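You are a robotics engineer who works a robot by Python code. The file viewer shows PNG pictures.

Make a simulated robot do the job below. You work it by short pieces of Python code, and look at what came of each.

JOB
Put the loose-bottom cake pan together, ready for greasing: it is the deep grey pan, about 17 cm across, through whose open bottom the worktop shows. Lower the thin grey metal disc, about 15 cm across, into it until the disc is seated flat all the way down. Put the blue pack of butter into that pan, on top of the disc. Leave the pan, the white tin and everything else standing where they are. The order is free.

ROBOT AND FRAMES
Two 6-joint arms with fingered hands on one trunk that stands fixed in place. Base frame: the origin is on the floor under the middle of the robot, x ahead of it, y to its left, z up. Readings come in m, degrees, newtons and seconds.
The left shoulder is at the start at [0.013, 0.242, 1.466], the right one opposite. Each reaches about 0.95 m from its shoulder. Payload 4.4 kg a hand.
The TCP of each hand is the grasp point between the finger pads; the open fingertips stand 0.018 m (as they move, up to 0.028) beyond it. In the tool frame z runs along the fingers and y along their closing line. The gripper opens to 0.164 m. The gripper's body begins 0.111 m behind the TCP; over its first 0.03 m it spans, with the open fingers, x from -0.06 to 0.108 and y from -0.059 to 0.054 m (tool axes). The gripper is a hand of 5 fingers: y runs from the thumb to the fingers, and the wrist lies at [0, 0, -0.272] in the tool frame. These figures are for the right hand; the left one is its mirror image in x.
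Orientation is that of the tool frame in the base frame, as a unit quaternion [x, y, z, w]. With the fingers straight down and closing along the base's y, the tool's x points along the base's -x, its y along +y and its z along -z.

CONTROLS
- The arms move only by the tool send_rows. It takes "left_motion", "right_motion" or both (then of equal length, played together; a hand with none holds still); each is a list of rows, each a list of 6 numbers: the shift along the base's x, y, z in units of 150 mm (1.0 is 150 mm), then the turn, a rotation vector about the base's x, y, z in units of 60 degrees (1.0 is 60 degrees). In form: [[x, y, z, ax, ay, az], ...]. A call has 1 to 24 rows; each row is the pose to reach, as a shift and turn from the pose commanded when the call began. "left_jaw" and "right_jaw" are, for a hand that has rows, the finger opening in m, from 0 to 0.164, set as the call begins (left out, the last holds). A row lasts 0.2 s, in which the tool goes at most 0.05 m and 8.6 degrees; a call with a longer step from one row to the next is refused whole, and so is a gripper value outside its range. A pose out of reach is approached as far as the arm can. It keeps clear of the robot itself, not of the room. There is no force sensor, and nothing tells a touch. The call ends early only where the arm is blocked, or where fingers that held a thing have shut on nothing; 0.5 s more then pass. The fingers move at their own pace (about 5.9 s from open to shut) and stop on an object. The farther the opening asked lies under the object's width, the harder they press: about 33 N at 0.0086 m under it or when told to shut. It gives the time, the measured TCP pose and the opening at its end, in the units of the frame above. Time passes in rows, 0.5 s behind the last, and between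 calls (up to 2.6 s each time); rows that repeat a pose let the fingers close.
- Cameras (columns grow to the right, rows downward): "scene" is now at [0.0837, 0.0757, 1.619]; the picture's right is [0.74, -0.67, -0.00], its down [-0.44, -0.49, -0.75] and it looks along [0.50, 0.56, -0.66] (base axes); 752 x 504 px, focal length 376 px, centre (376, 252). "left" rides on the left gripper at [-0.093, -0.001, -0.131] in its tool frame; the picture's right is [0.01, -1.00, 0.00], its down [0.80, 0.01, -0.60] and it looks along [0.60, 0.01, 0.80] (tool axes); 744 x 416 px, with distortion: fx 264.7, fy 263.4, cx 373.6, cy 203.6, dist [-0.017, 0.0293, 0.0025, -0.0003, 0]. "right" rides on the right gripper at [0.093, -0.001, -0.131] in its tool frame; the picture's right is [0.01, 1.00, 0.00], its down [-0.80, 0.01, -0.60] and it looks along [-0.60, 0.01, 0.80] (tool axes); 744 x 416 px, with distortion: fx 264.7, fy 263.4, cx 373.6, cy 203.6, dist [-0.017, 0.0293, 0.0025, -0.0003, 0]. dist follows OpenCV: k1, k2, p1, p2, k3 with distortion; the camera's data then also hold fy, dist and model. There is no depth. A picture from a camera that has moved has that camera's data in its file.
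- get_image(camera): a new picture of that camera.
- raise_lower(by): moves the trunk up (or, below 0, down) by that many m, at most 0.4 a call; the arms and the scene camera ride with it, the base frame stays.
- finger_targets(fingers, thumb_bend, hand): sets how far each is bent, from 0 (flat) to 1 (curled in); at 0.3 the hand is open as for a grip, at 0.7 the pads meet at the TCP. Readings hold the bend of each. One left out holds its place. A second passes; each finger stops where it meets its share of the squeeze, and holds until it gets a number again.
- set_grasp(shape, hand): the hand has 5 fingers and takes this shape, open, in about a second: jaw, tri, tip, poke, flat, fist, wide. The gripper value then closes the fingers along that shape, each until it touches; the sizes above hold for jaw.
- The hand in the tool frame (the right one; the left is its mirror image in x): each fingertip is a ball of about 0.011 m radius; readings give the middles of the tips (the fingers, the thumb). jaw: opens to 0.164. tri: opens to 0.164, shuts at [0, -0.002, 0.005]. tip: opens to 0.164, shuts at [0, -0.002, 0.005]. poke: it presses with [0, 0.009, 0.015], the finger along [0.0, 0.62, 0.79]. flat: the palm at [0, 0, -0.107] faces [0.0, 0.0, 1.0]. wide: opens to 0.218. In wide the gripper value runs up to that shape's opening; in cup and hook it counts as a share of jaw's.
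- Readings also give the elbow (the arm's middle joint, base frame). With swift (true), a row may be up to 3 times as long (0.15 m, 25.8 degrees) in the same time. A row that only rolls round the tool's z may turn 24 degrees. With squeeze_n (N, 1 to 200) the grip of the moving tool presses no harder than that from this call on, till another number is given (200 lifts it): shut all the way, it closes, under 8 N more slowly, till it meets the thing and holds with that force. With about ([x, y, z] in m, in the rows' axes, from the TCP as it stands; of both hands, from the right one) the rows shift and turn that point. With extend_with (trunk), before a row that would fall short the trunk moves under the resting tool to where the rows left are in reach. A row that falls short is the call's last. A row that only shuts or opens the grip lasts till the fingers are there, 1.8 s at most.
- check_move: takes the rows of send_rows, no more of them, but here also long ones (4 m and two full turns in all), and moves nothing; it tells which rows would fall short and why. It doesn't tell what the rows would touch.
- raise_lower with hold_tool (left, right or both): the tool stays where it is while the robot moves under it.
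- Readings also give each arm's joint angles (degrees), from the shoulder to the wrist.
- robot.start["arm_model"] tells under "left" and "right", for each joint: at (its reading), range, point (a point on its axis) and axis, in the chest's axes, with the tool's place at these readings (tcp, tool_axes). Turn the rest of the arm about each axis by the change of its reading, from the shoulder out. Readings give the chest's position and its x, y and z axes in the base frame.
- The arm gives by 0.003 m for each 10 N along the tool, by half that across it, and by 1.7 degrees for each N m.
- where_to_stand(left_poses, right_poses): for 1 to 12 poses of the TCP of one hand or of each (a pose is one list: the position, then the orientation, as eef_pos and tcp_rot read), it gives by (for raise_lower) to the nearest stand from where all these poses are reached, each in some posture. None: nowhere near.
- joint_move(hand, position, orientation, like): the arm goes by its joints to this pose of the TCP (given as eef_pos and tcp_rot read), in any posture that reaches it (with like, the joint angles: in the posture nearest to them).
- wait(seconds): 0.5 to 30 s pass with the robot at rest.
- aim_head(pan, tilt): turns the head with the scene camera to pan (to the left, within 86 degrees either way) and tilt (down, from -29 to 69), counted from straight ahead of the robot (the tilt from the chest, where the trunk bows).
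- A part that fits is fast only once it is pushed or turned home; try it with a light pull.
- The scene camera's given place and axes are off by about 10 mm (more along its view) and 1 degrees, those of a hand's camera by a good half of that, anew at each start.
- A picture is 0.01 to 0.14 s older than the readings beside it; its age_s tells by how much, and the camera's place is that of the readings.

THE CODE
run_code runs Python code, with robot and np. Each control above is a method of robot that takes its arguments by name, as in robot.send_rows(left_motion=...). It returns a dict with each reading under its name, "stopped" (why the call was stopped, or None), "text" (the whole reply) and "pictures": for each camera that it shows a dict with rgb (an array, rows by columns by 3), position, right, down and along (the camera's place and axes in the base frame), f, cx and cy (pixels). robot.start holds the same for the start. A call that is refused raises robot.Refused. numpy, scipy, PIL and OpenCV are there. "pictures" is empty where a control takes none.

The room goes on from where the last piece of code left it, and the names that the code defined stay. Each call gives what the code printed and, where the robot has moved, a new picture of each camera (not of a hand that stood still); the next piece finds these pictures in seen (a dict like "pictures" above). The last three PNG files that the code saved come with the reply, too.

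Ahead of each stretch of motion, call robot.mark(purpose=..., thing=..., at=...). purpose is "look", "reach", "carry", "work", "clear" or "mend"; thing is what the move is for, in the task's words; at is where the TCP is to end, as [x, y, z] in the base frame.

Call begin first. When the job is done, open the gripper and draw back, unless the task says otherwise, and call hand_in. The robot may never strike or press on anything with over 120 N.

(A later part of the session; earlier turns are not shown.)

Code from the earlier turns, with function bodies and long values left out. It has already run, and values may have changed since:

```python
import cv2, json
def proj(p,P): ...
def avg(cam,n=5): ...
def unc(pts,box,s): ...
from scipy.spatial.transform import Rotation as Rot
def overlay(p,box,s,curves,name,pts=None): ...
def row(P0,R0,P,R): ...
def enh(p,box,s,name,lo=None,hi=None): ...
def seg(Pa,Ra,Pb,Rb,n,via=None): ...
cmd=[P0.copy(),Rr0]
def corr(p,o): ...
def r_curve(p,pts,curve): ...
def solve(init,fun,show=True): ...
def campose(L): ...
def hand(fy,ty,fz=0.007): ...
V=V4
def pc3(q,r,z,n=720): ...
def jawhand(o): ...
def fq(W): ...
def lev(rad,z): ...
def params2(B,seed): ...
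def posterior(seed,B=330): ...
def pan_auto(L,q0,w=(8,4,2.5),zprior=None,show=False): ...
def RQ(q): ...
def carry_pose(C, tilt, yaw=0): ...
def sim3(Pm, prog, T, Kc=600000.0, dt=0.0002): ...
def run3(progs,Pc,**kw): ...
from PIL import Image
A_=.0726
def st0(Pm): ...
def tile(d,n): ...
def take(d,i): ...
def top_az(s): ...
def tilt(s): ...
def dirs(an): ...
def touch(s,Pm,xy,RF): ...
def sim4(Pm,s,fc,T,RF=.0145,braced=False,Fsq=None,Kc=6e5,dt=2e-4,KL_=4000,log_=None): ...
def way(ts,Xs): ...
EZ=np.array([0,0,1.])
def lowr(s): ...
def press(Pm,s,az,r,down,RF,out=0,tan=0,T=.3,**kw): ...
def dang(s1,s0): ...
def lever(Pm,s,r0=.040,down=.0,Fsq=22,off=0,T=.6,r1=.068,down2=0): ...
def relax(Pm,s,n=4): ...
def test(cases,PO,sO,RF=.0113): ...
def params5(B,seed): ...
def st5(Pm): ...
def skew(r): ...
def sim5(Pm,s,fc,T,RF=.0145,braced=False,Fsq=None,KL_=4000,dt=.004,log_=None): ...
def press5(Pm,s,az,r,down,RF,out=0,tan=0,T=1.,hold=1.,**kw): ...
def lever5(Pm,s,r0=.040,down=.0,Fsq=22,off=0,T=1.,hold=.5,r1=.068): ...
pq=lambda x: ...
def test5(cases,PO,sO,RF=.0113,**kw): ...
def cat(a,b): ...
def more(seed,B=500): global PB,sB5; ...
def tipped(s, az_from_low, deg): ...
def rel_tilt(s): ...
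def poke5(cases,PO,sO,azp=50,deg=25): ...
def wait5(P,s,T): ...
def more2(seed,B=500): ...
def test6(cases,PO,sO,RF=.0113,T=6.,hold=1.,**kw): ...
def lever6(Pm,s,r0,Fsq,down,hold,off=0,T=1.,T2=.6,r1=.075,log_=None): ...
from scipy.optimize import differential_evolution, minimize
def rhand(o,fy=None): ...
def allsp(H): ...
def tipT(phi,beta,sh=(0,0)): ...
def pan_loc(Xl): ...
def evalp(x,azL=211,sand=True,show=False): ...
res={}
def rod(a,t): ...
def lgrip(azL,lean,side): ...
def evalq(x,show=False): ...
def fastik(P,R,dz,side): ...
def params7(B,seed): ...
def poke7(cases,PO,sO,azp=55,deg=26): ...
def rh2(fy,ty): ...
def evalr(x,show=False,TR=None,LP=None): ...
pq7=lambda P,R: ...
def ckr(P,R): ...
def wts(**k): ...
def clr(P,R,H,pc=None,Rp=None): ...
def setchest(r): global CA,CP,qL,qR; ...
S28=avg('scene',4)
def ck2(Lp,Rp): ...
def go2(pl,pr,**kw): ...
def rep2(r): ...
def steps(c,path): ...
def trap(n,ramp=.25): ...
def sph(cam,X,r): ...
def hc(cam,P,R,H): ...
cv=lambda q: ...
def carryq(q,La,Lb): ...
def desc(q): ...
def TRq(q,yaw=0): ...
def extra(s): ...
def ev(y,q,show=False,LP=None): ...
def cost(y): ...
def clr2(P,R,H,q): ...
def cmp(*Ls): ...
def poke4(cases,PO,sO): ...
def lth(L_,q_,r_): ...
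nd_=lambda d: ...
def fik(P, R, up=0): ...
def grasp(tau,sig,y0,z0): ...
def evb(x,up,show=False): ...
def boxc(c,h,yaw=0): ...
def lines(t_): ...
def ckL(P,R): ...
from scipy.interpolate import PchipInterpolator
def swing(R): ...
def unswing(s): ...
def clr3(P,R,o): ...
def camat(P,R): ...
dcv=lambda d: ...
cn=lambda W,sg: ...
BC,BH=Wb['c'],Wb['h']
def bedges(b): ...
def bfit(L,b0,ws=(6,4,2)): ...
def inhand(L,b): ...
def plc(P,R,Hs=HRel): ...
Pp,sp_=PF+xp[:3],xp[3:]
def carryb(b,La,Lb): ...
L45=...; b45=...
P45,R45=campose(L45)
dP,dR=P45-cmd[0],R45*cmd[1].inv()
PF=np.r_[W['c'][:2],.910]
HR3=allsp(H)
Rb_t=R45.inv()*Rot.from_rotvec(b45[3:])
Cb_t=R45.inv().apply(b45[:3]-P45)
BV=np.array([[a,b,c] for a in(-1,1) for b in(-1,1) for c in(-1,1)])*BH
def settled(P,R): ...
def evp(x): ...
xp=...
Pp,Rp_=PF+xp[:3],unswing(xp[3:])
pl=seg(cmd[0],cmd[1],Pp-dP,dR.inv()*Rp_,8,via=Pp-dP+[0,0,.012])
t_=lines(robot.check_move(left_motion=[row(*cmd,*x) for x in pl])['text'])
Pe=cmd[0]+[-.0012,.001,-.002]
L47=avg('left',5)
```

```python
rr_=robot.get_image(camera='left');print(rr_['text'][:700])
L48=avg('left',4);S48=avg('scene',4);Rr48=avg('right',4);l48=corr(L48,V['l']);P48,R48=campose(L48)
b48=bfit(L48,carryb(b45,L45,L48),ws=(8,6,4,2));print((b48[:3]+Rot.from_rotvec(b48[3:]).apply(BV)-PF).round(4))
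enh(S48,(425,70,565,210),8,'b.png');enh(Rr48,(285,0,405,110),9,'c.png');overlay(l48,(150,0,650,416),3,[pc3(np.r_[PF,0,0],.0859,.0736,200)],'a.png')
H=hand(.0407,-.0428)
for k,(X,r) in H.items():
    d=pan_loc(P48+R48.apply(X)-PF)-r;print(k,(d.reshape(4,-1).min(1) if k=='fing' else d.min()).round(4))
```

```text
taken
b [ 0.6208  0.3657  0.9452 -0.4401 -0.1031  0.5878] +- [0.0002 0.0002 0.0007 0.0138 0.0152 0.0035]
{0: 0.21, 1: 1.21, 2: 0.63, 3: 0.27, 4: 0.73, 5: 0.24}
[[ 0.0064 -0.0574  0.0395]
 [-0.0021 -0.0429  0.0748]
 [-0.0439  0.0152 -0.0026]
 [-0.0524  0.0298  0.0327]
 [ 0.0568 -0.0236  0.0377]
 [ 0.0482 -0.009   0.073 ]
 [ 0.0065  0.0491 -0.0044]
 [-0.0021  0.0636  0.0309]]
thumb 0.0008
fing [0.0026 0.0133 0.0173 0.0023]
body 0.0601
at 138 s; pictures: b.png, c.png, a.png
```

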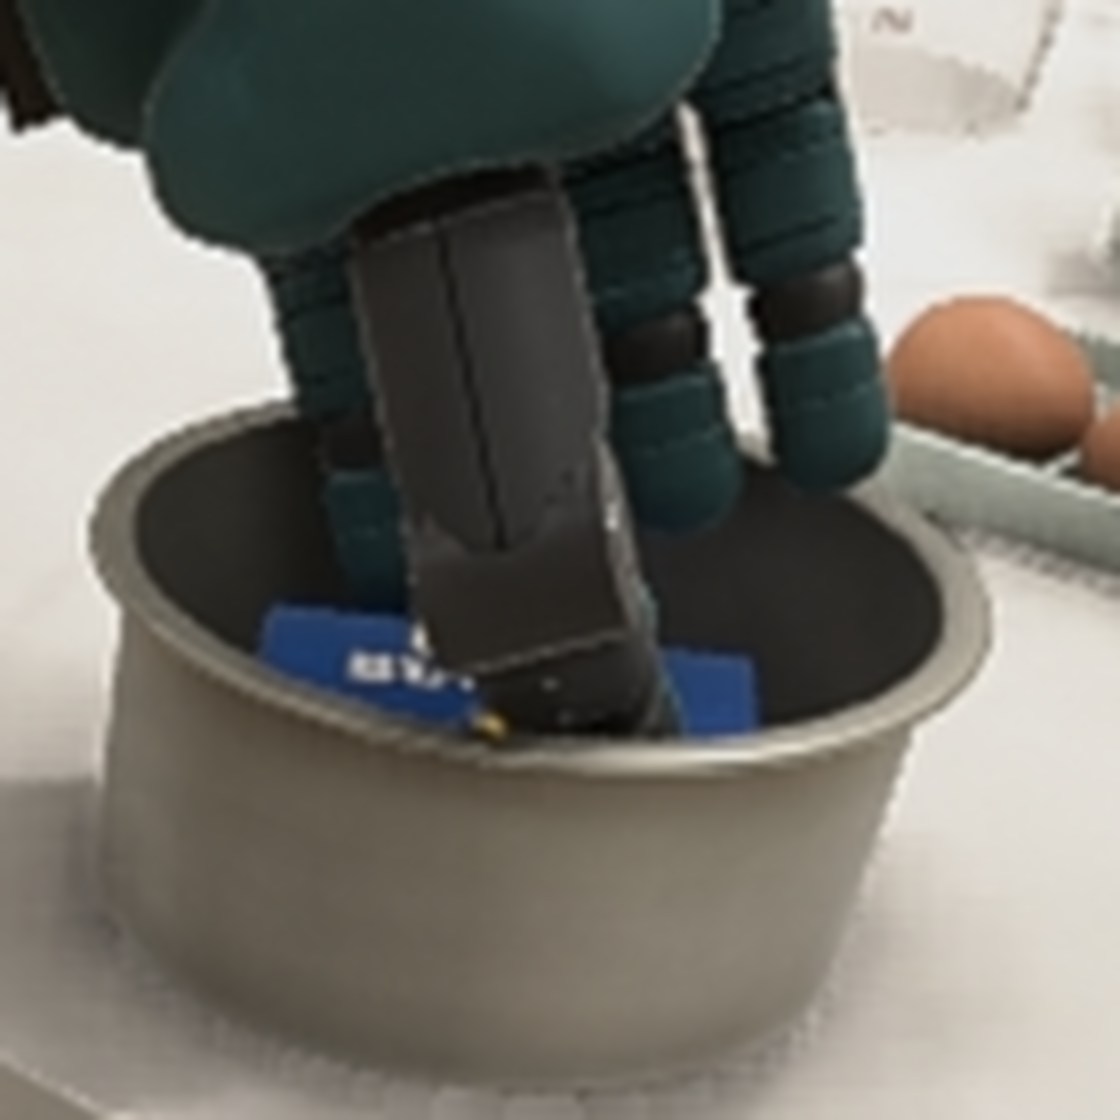

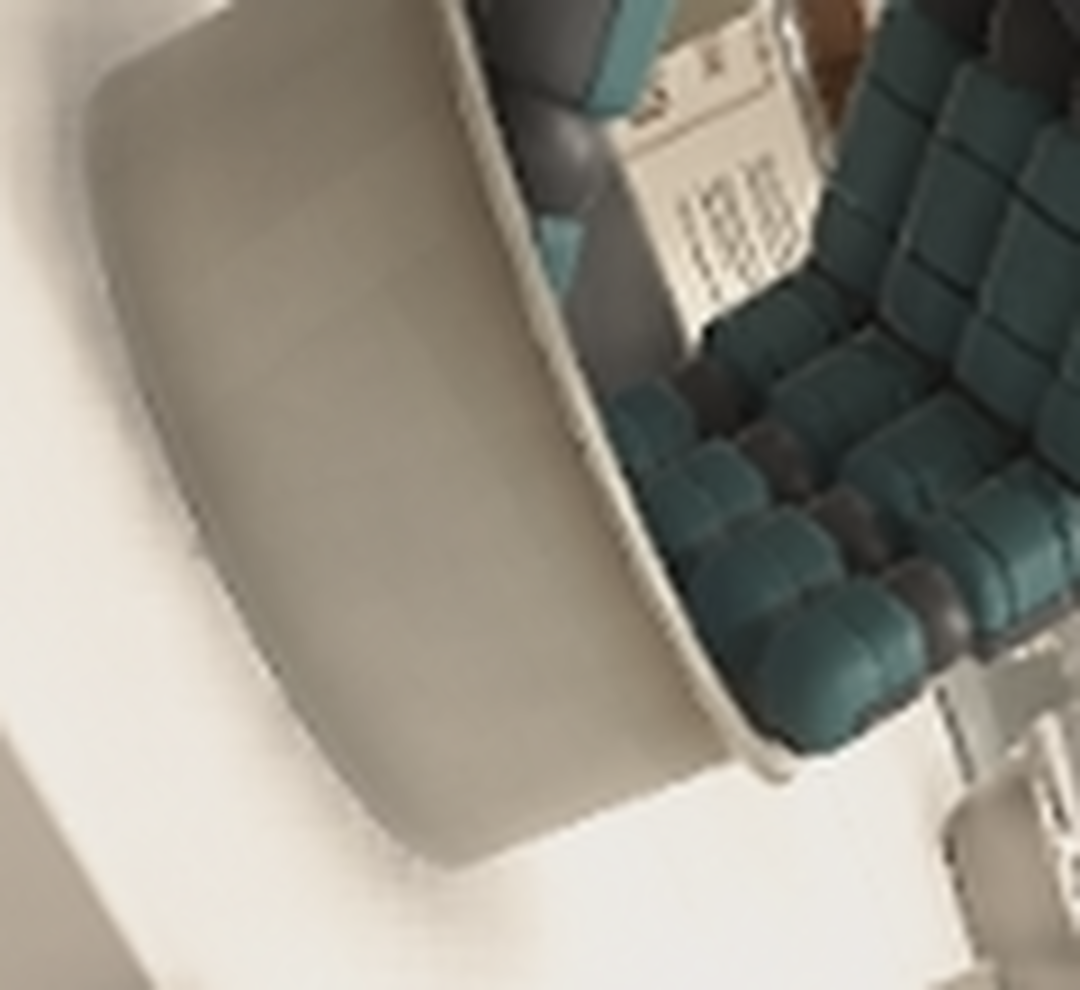

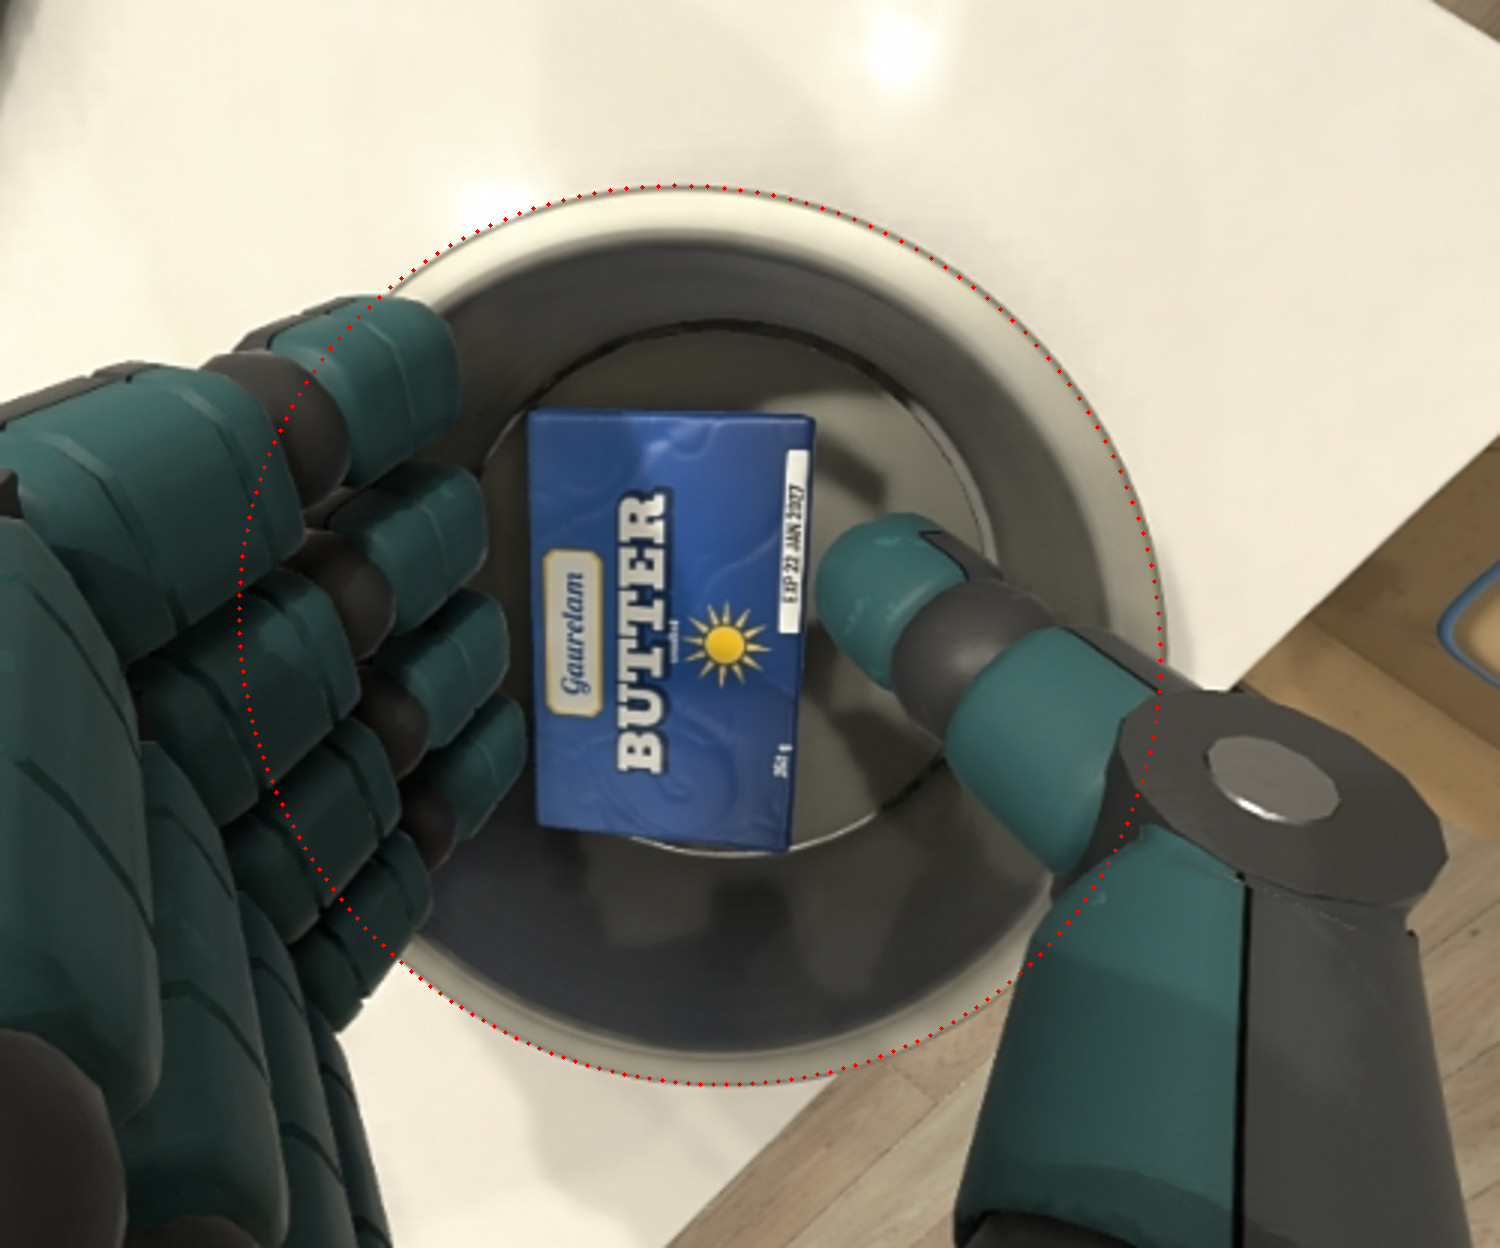

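```python
s_=swing(cmd[1]);P0=cmd[0]
K=np.array([(0,*P0,*s_),(2,*(P0+[.001,.001,.004]),*s_),(7,*(P0+[-.002,.002,.055]),s_[0],s_[1]-6,s_[2]),(15,.52,.36,1.075,-8,-45,s_[2])])
sp=PchipInterpolator(np.r_[-1,K[:,0],16],np.r_[K[:1,1:],K[:,1:],K[-1:,1:]]);pth=[(sp(i)[:3],unswing(sp(i)[3:])) for i in range(1,16)]
cl_=[round(float(plc(*x,allsp(jawhand(.05+.0056*max(i-6,0))))['hand']*1e3)) for i,x in enumerate(pth)];print(cl_,steps(cmd,pth))
t_=lines(robot.check_move(left_motion=[row(*cmd,*x) for x in pth])['text']);print(t_)
if t_[0].startswith('every') and min(cl_)>0:
    robot.mark(purpose='clear',thing='blue pack of butter',at=pth[-1][0].tolist())
    r49=go2(pth[:7],None,left_jaw=0.05)
    L49=avg('left',5);enh(L49,(240,60,540,360),4,'a.png')
```

```text
[-1, 0, 3, 8, 14, 20, 26, 30, 30, 31, 35, 42, 52, 60, 63] (np.float64(0.0205), np.float64(2.89))
["left hand would fall short: row 13, 14, 15 (row 13: the arm can't take that pose from this posture; short by 0.009 m and 1.0 degrees; the last pose is in reach with the t"]
at 138 s; pictures: scene
```

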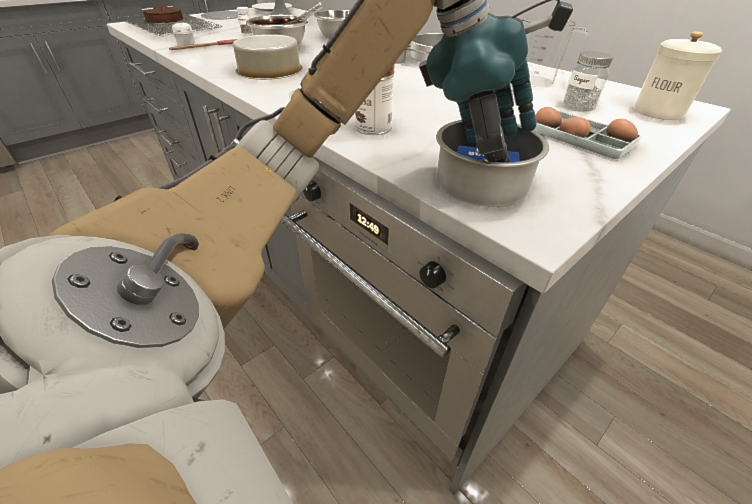

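```python
K[3,1:]=(.59,.36,1.135,-8,-46,s_[2])
sp=PchipInterpolator(np.r_[-1,K[:,0],16],np.r_[K[:1,1:],K[:,1:],K[-1:,1:]]);pth=[(sp(i)[:3],unswing(sp(i)[3:])) for i in range(1,16)]
t_=lines(robot.check_move(left_motion=[row(*cmd,*x) for x in pth])['text']);print(t_,[round(fik(*x)[2]) for x in pth])
if t_[0].startswith('every'):
    robot.mark(purpose='clear',thing='blue pack of butter',at=pth[-1][0].tolist())
    r49=go2(pth[:7],None,left_jaw=0.05)
    L49=avg('left',5);enh(L49,(240,60,540,360),4,'a.png')
```

```text
['every row is in reach'] [110, 110, 110, 110, 109, 108, 107, 106, 105, 103, 102, 100, 99, 98, 97]
stopped None t 139.4 pos [0.6237, 0.3528, 1.027] w 0.0494 bend [0.58, 0.58] q [57.6, 61.9, 0.0, 97.5, 75.8, -107.8, 64.5]
 tips [[-0.0434, 0.0362, 0.007], [-0.0139, 0.0363, 0.0064], [0.0143, 0.0364, 0.0062], [0.0425, 0.036, 0.007], [0.0004, -0.0388, 0.0036]]
 err mm [-1.1 -0.2  0.3] deg [-0.08  0.45 -0.25] chest [0.0352, 0.0014, 1.0654]
RIGHT [0.6485, -0.0589, 1.0186] w 0.1089 [0.44, 0.44] [51.9, 29.6, 0.0, 78.5, 110.5, -79.9, -33.0] 
 tips [[0.0437, 0.0645, 0.0072], [0.0144, 0.0646, 0.0068], [-0.0142, 0.0653, 0.0065], [-0.0436, 0.0646, 0.0067], [-0.0004, -0.0676, 0.0036]] 
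 err mm [-0.3  1.7  1.7] deg [0.03 0.12 0.13]
at 139 s; pictures: scene, left, a.png
```

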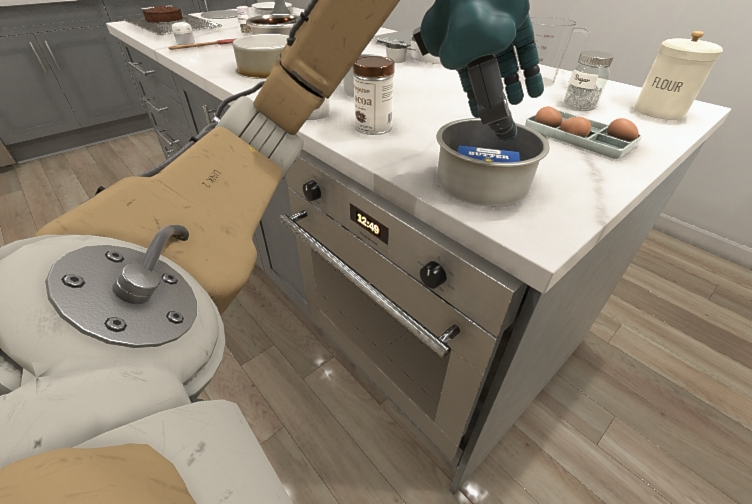

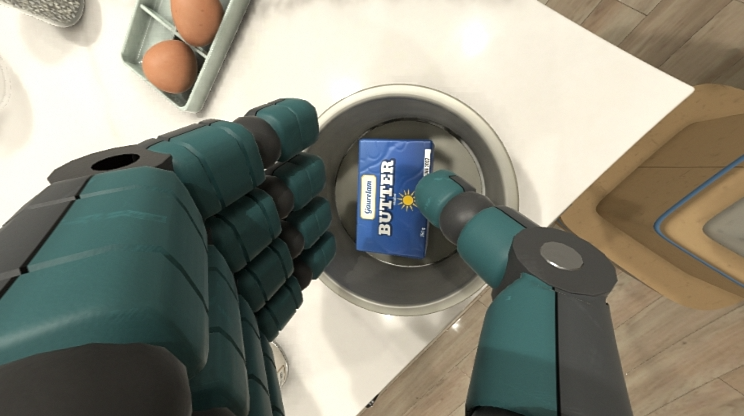

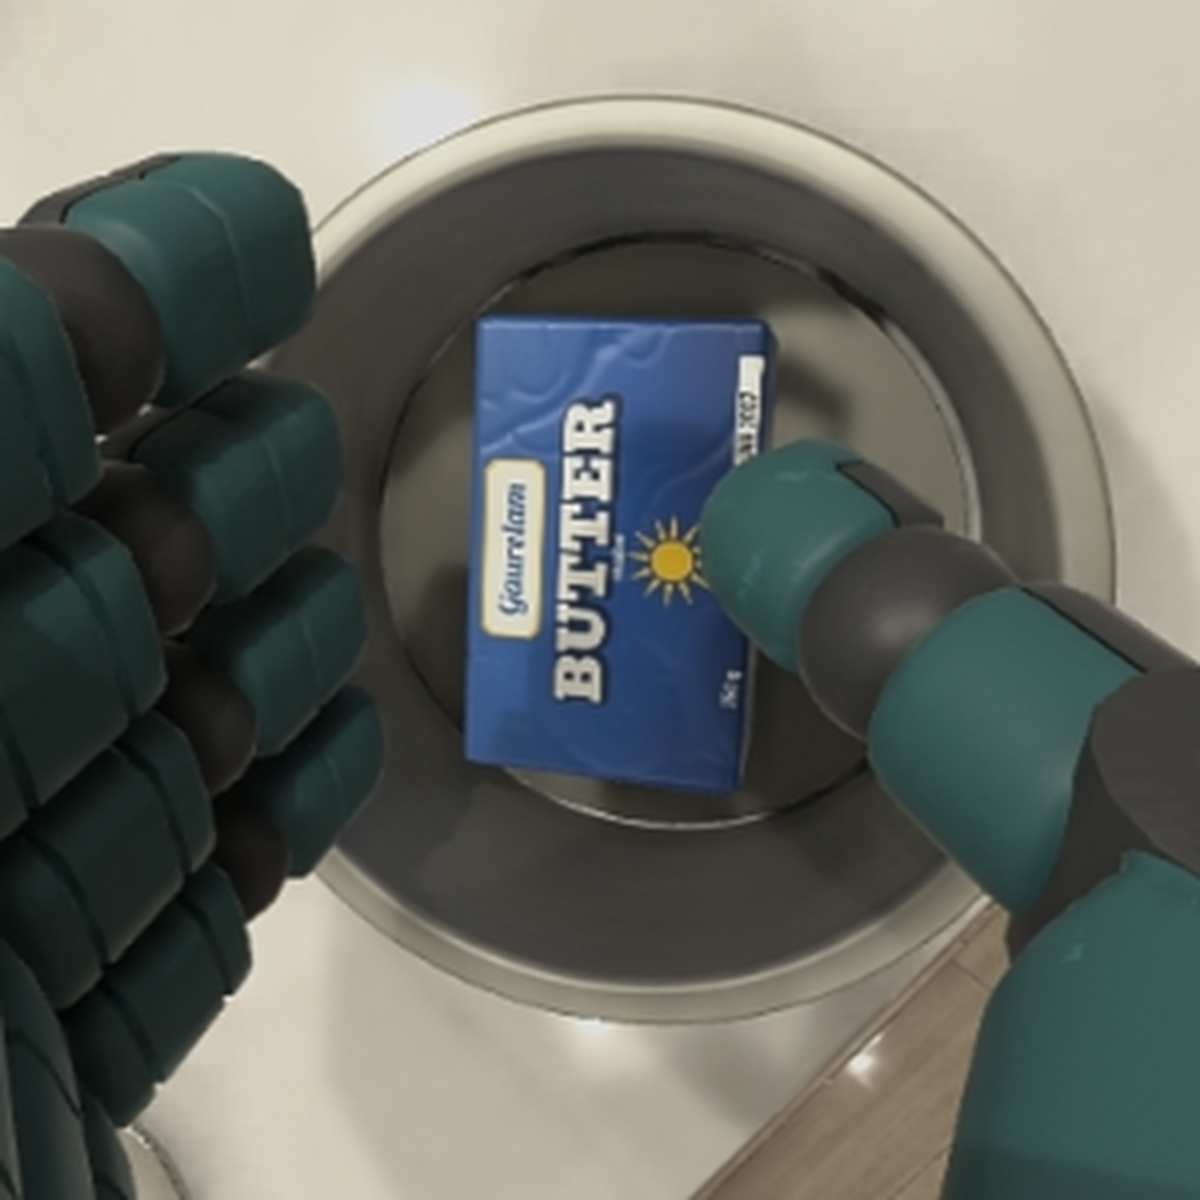

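```python
l49=corr(L49,V['l']);bx=(240,60,540,360)
o_=unc([(320,215),(450,128),(630,95),(800,125),(950,215),(1060,350),(1112,520),(980,895),(860,982),(680,1024),(500,992),(390,930)],bx,4)
c49=solve({'c':PF},lambda W:{'o':r_curve(l49,o_,pc3(np.r_[W['c'],0,0],.0859,.0736))})['c']
dk=unc([(385,520),(402,430),(450,345),(530,280),(670,243),(790,268),(880,330),(945,425),(968,510),(850,768),(770,812),(680,824),(580,810),(510,778),(430,695),(395,610)],bx,4)
d49=solve({'d':np.r_[c49+[0,0,.003],0,0]},lambda W:{'e':r_curve(l49,dk,pc3(W['d'],A_,0)),'t':W['d'][3:]*10})['d'];print('disc rel',(d49[:3]-c49).round(4))
uv=unc([(474,315),(770,318),(463,762),(742,795)],bx,4);sg=np.array([(1,-1,1),(-1,-1,1),(1,1,1),(-1,1,1)])
b49=solve({'b':np.r_[c49+[0,0,.023],0,0,.6]},lambda W:{'e':proj(l49,W['b'][:3]+Rot.from_rotvec(W['b'][3:]).apply(sg*BH))-uv})['b'];print('butter rel',(b49[:3]-c49).round(4))
r50=go2(pth[7:],None,left_jaw=0.10)
S50=avg('scene',4)
im=np.concatenate([cv2.resize(np.asarray(x['rgb'],np.float32)[0:230,200:752],None,fx=2.6,fy=2.6,interpolation=cv2.INTER_LANCZOS4) for x in (S28,S50)],0);Image.fromarray(np.clip(im,0,255).astype(np.uint8)).save('a.png')
```

```text
c [0.619  0.362  0.9105] +- [0.0004 0.0003 0.0008]
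{'o': 0.7}
d [0.6191 0.3626 0.9126 0.0312 0.0258] +- [0.0012 0.0009 0.0015 0.0528 0.0536]
{'e': 0.37, 't': 0.29}
disc rel [0.0001 0.0006 0.0021]
b [ 0.6232  0.3627  0.9364  0.0182 -0.0119  0.608 ] +- [0.0008 0.001  0.0019 0.0527 0.0496 0.0099]
{'e': 0.18}
butter rel [0.0042 0.0007 0.0259]
stopped None t 141.3 pos [0.5898, 0.3609, 1.1377] w 0.1006 bend [0.46, 0.46] q [59.1, 78.0, 0.0, 110.4, 80.3, -97.2, 72.5]
 tips [[-0.0434, 0.0614, 0.007], [-0.0143, 0.061, 0.007], [0.0134, 0.0609, 0.0068], [0.0431, 0.0611, 0.0067], [-0.0007, -0.0644, 0.0044]]
 err mm [-0.2  0.9  2.7] deg [-0.4   0.27 -0.06] chest [0.0347, 0.0016, 1.0641]
RIGHT [0.6488, -0.0601, 1.0188] w 0.1089 [0.44, 0.44] [52.0, 29.5, 0.0, 78.3, 110.5, -79.9, -33.1] 
 tips [[0.0437, 0.0645, 0.0072], [0.0144, 0.0646, 0.0068], [-0.0142, 0.0653, 0.0065], [-0.0436, 0.0646, 0.0067], [-0.0004, -0.0676, 0.0036]] 
 err mm [-0.   0.5  1.9] deg [0.11 0.13 0.11]
at 141 s; pictures: scene, left, a.png
```

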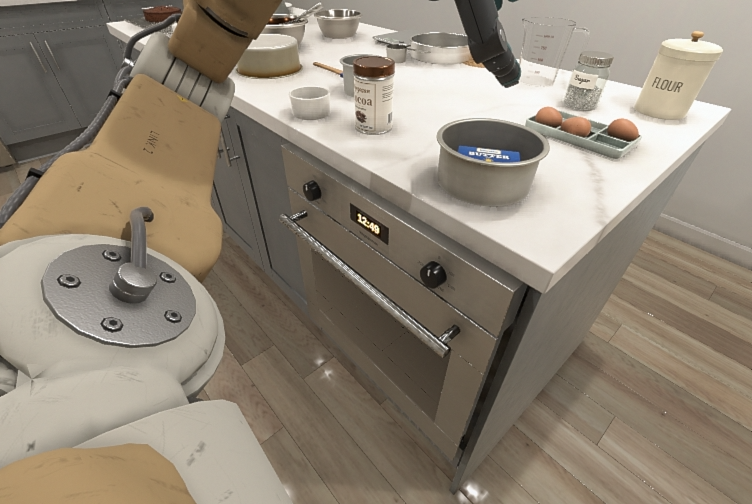

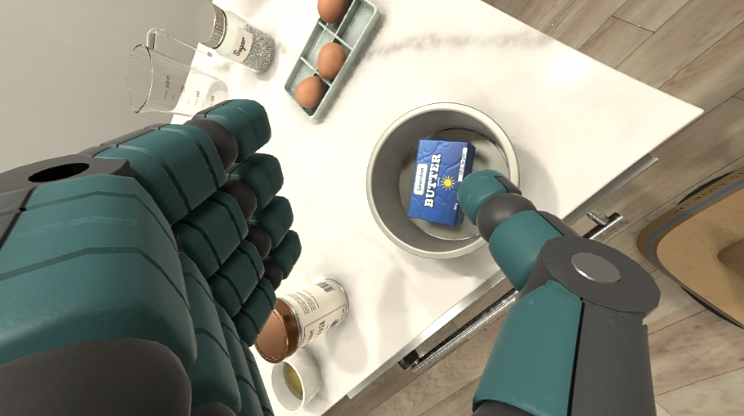

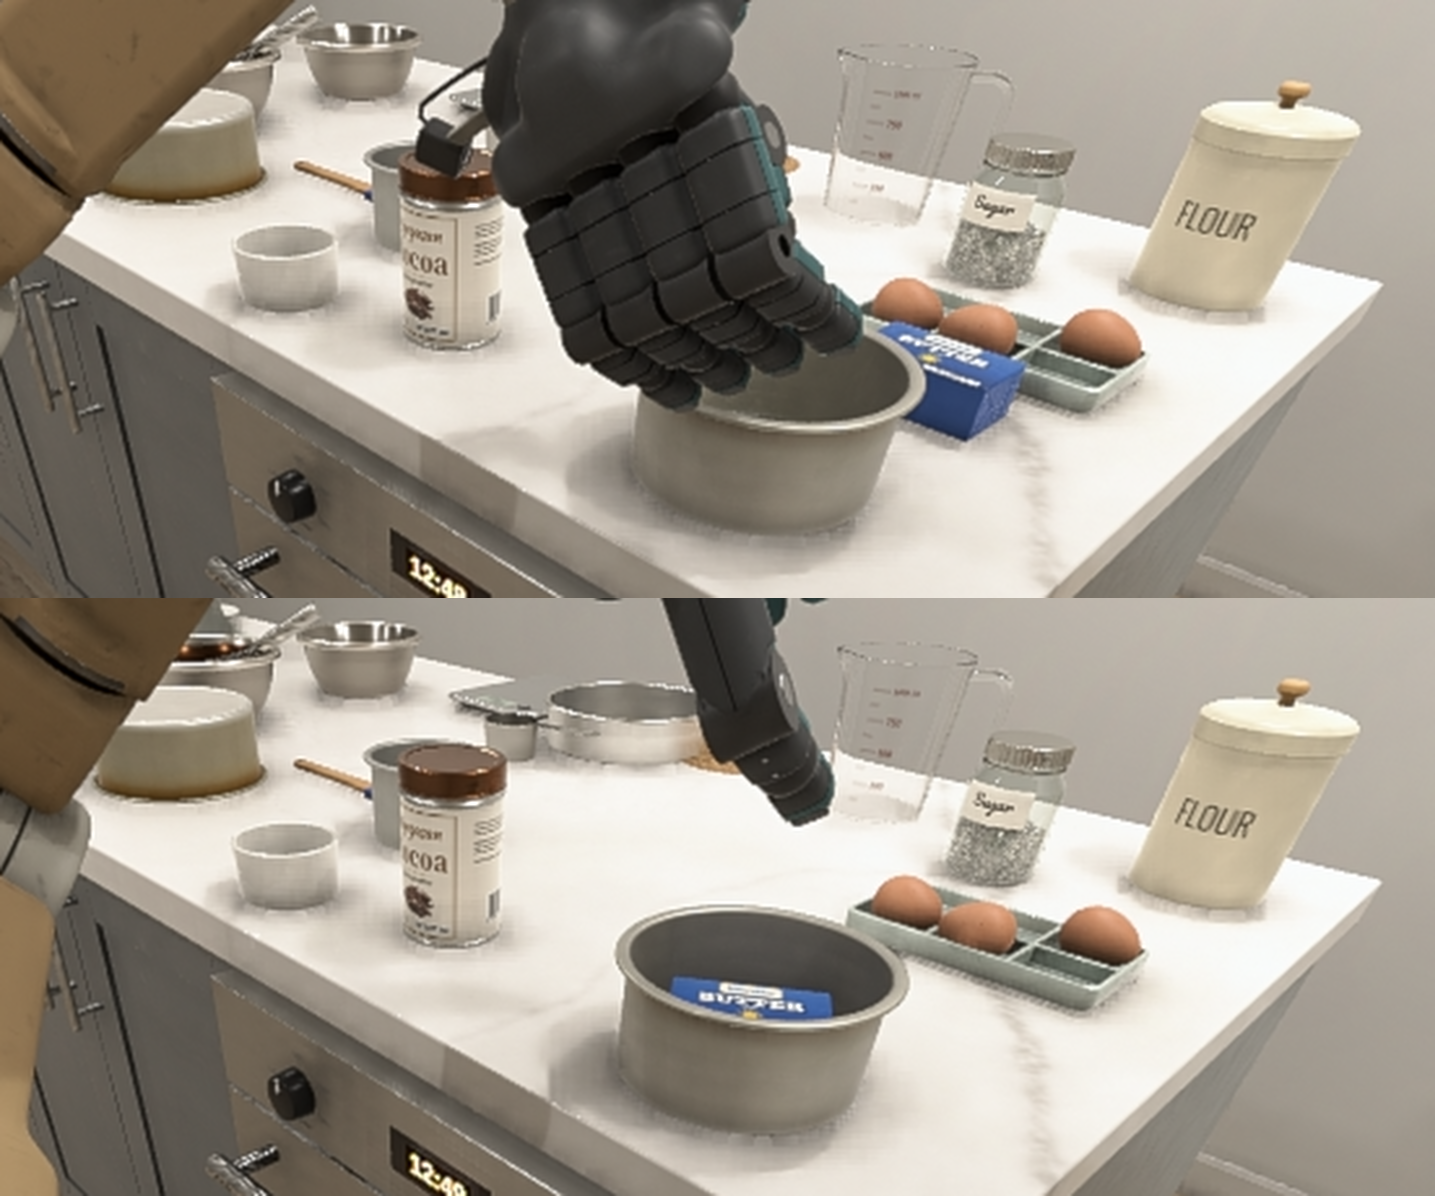

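Request:
hand_in()

```text
Handed in.
```

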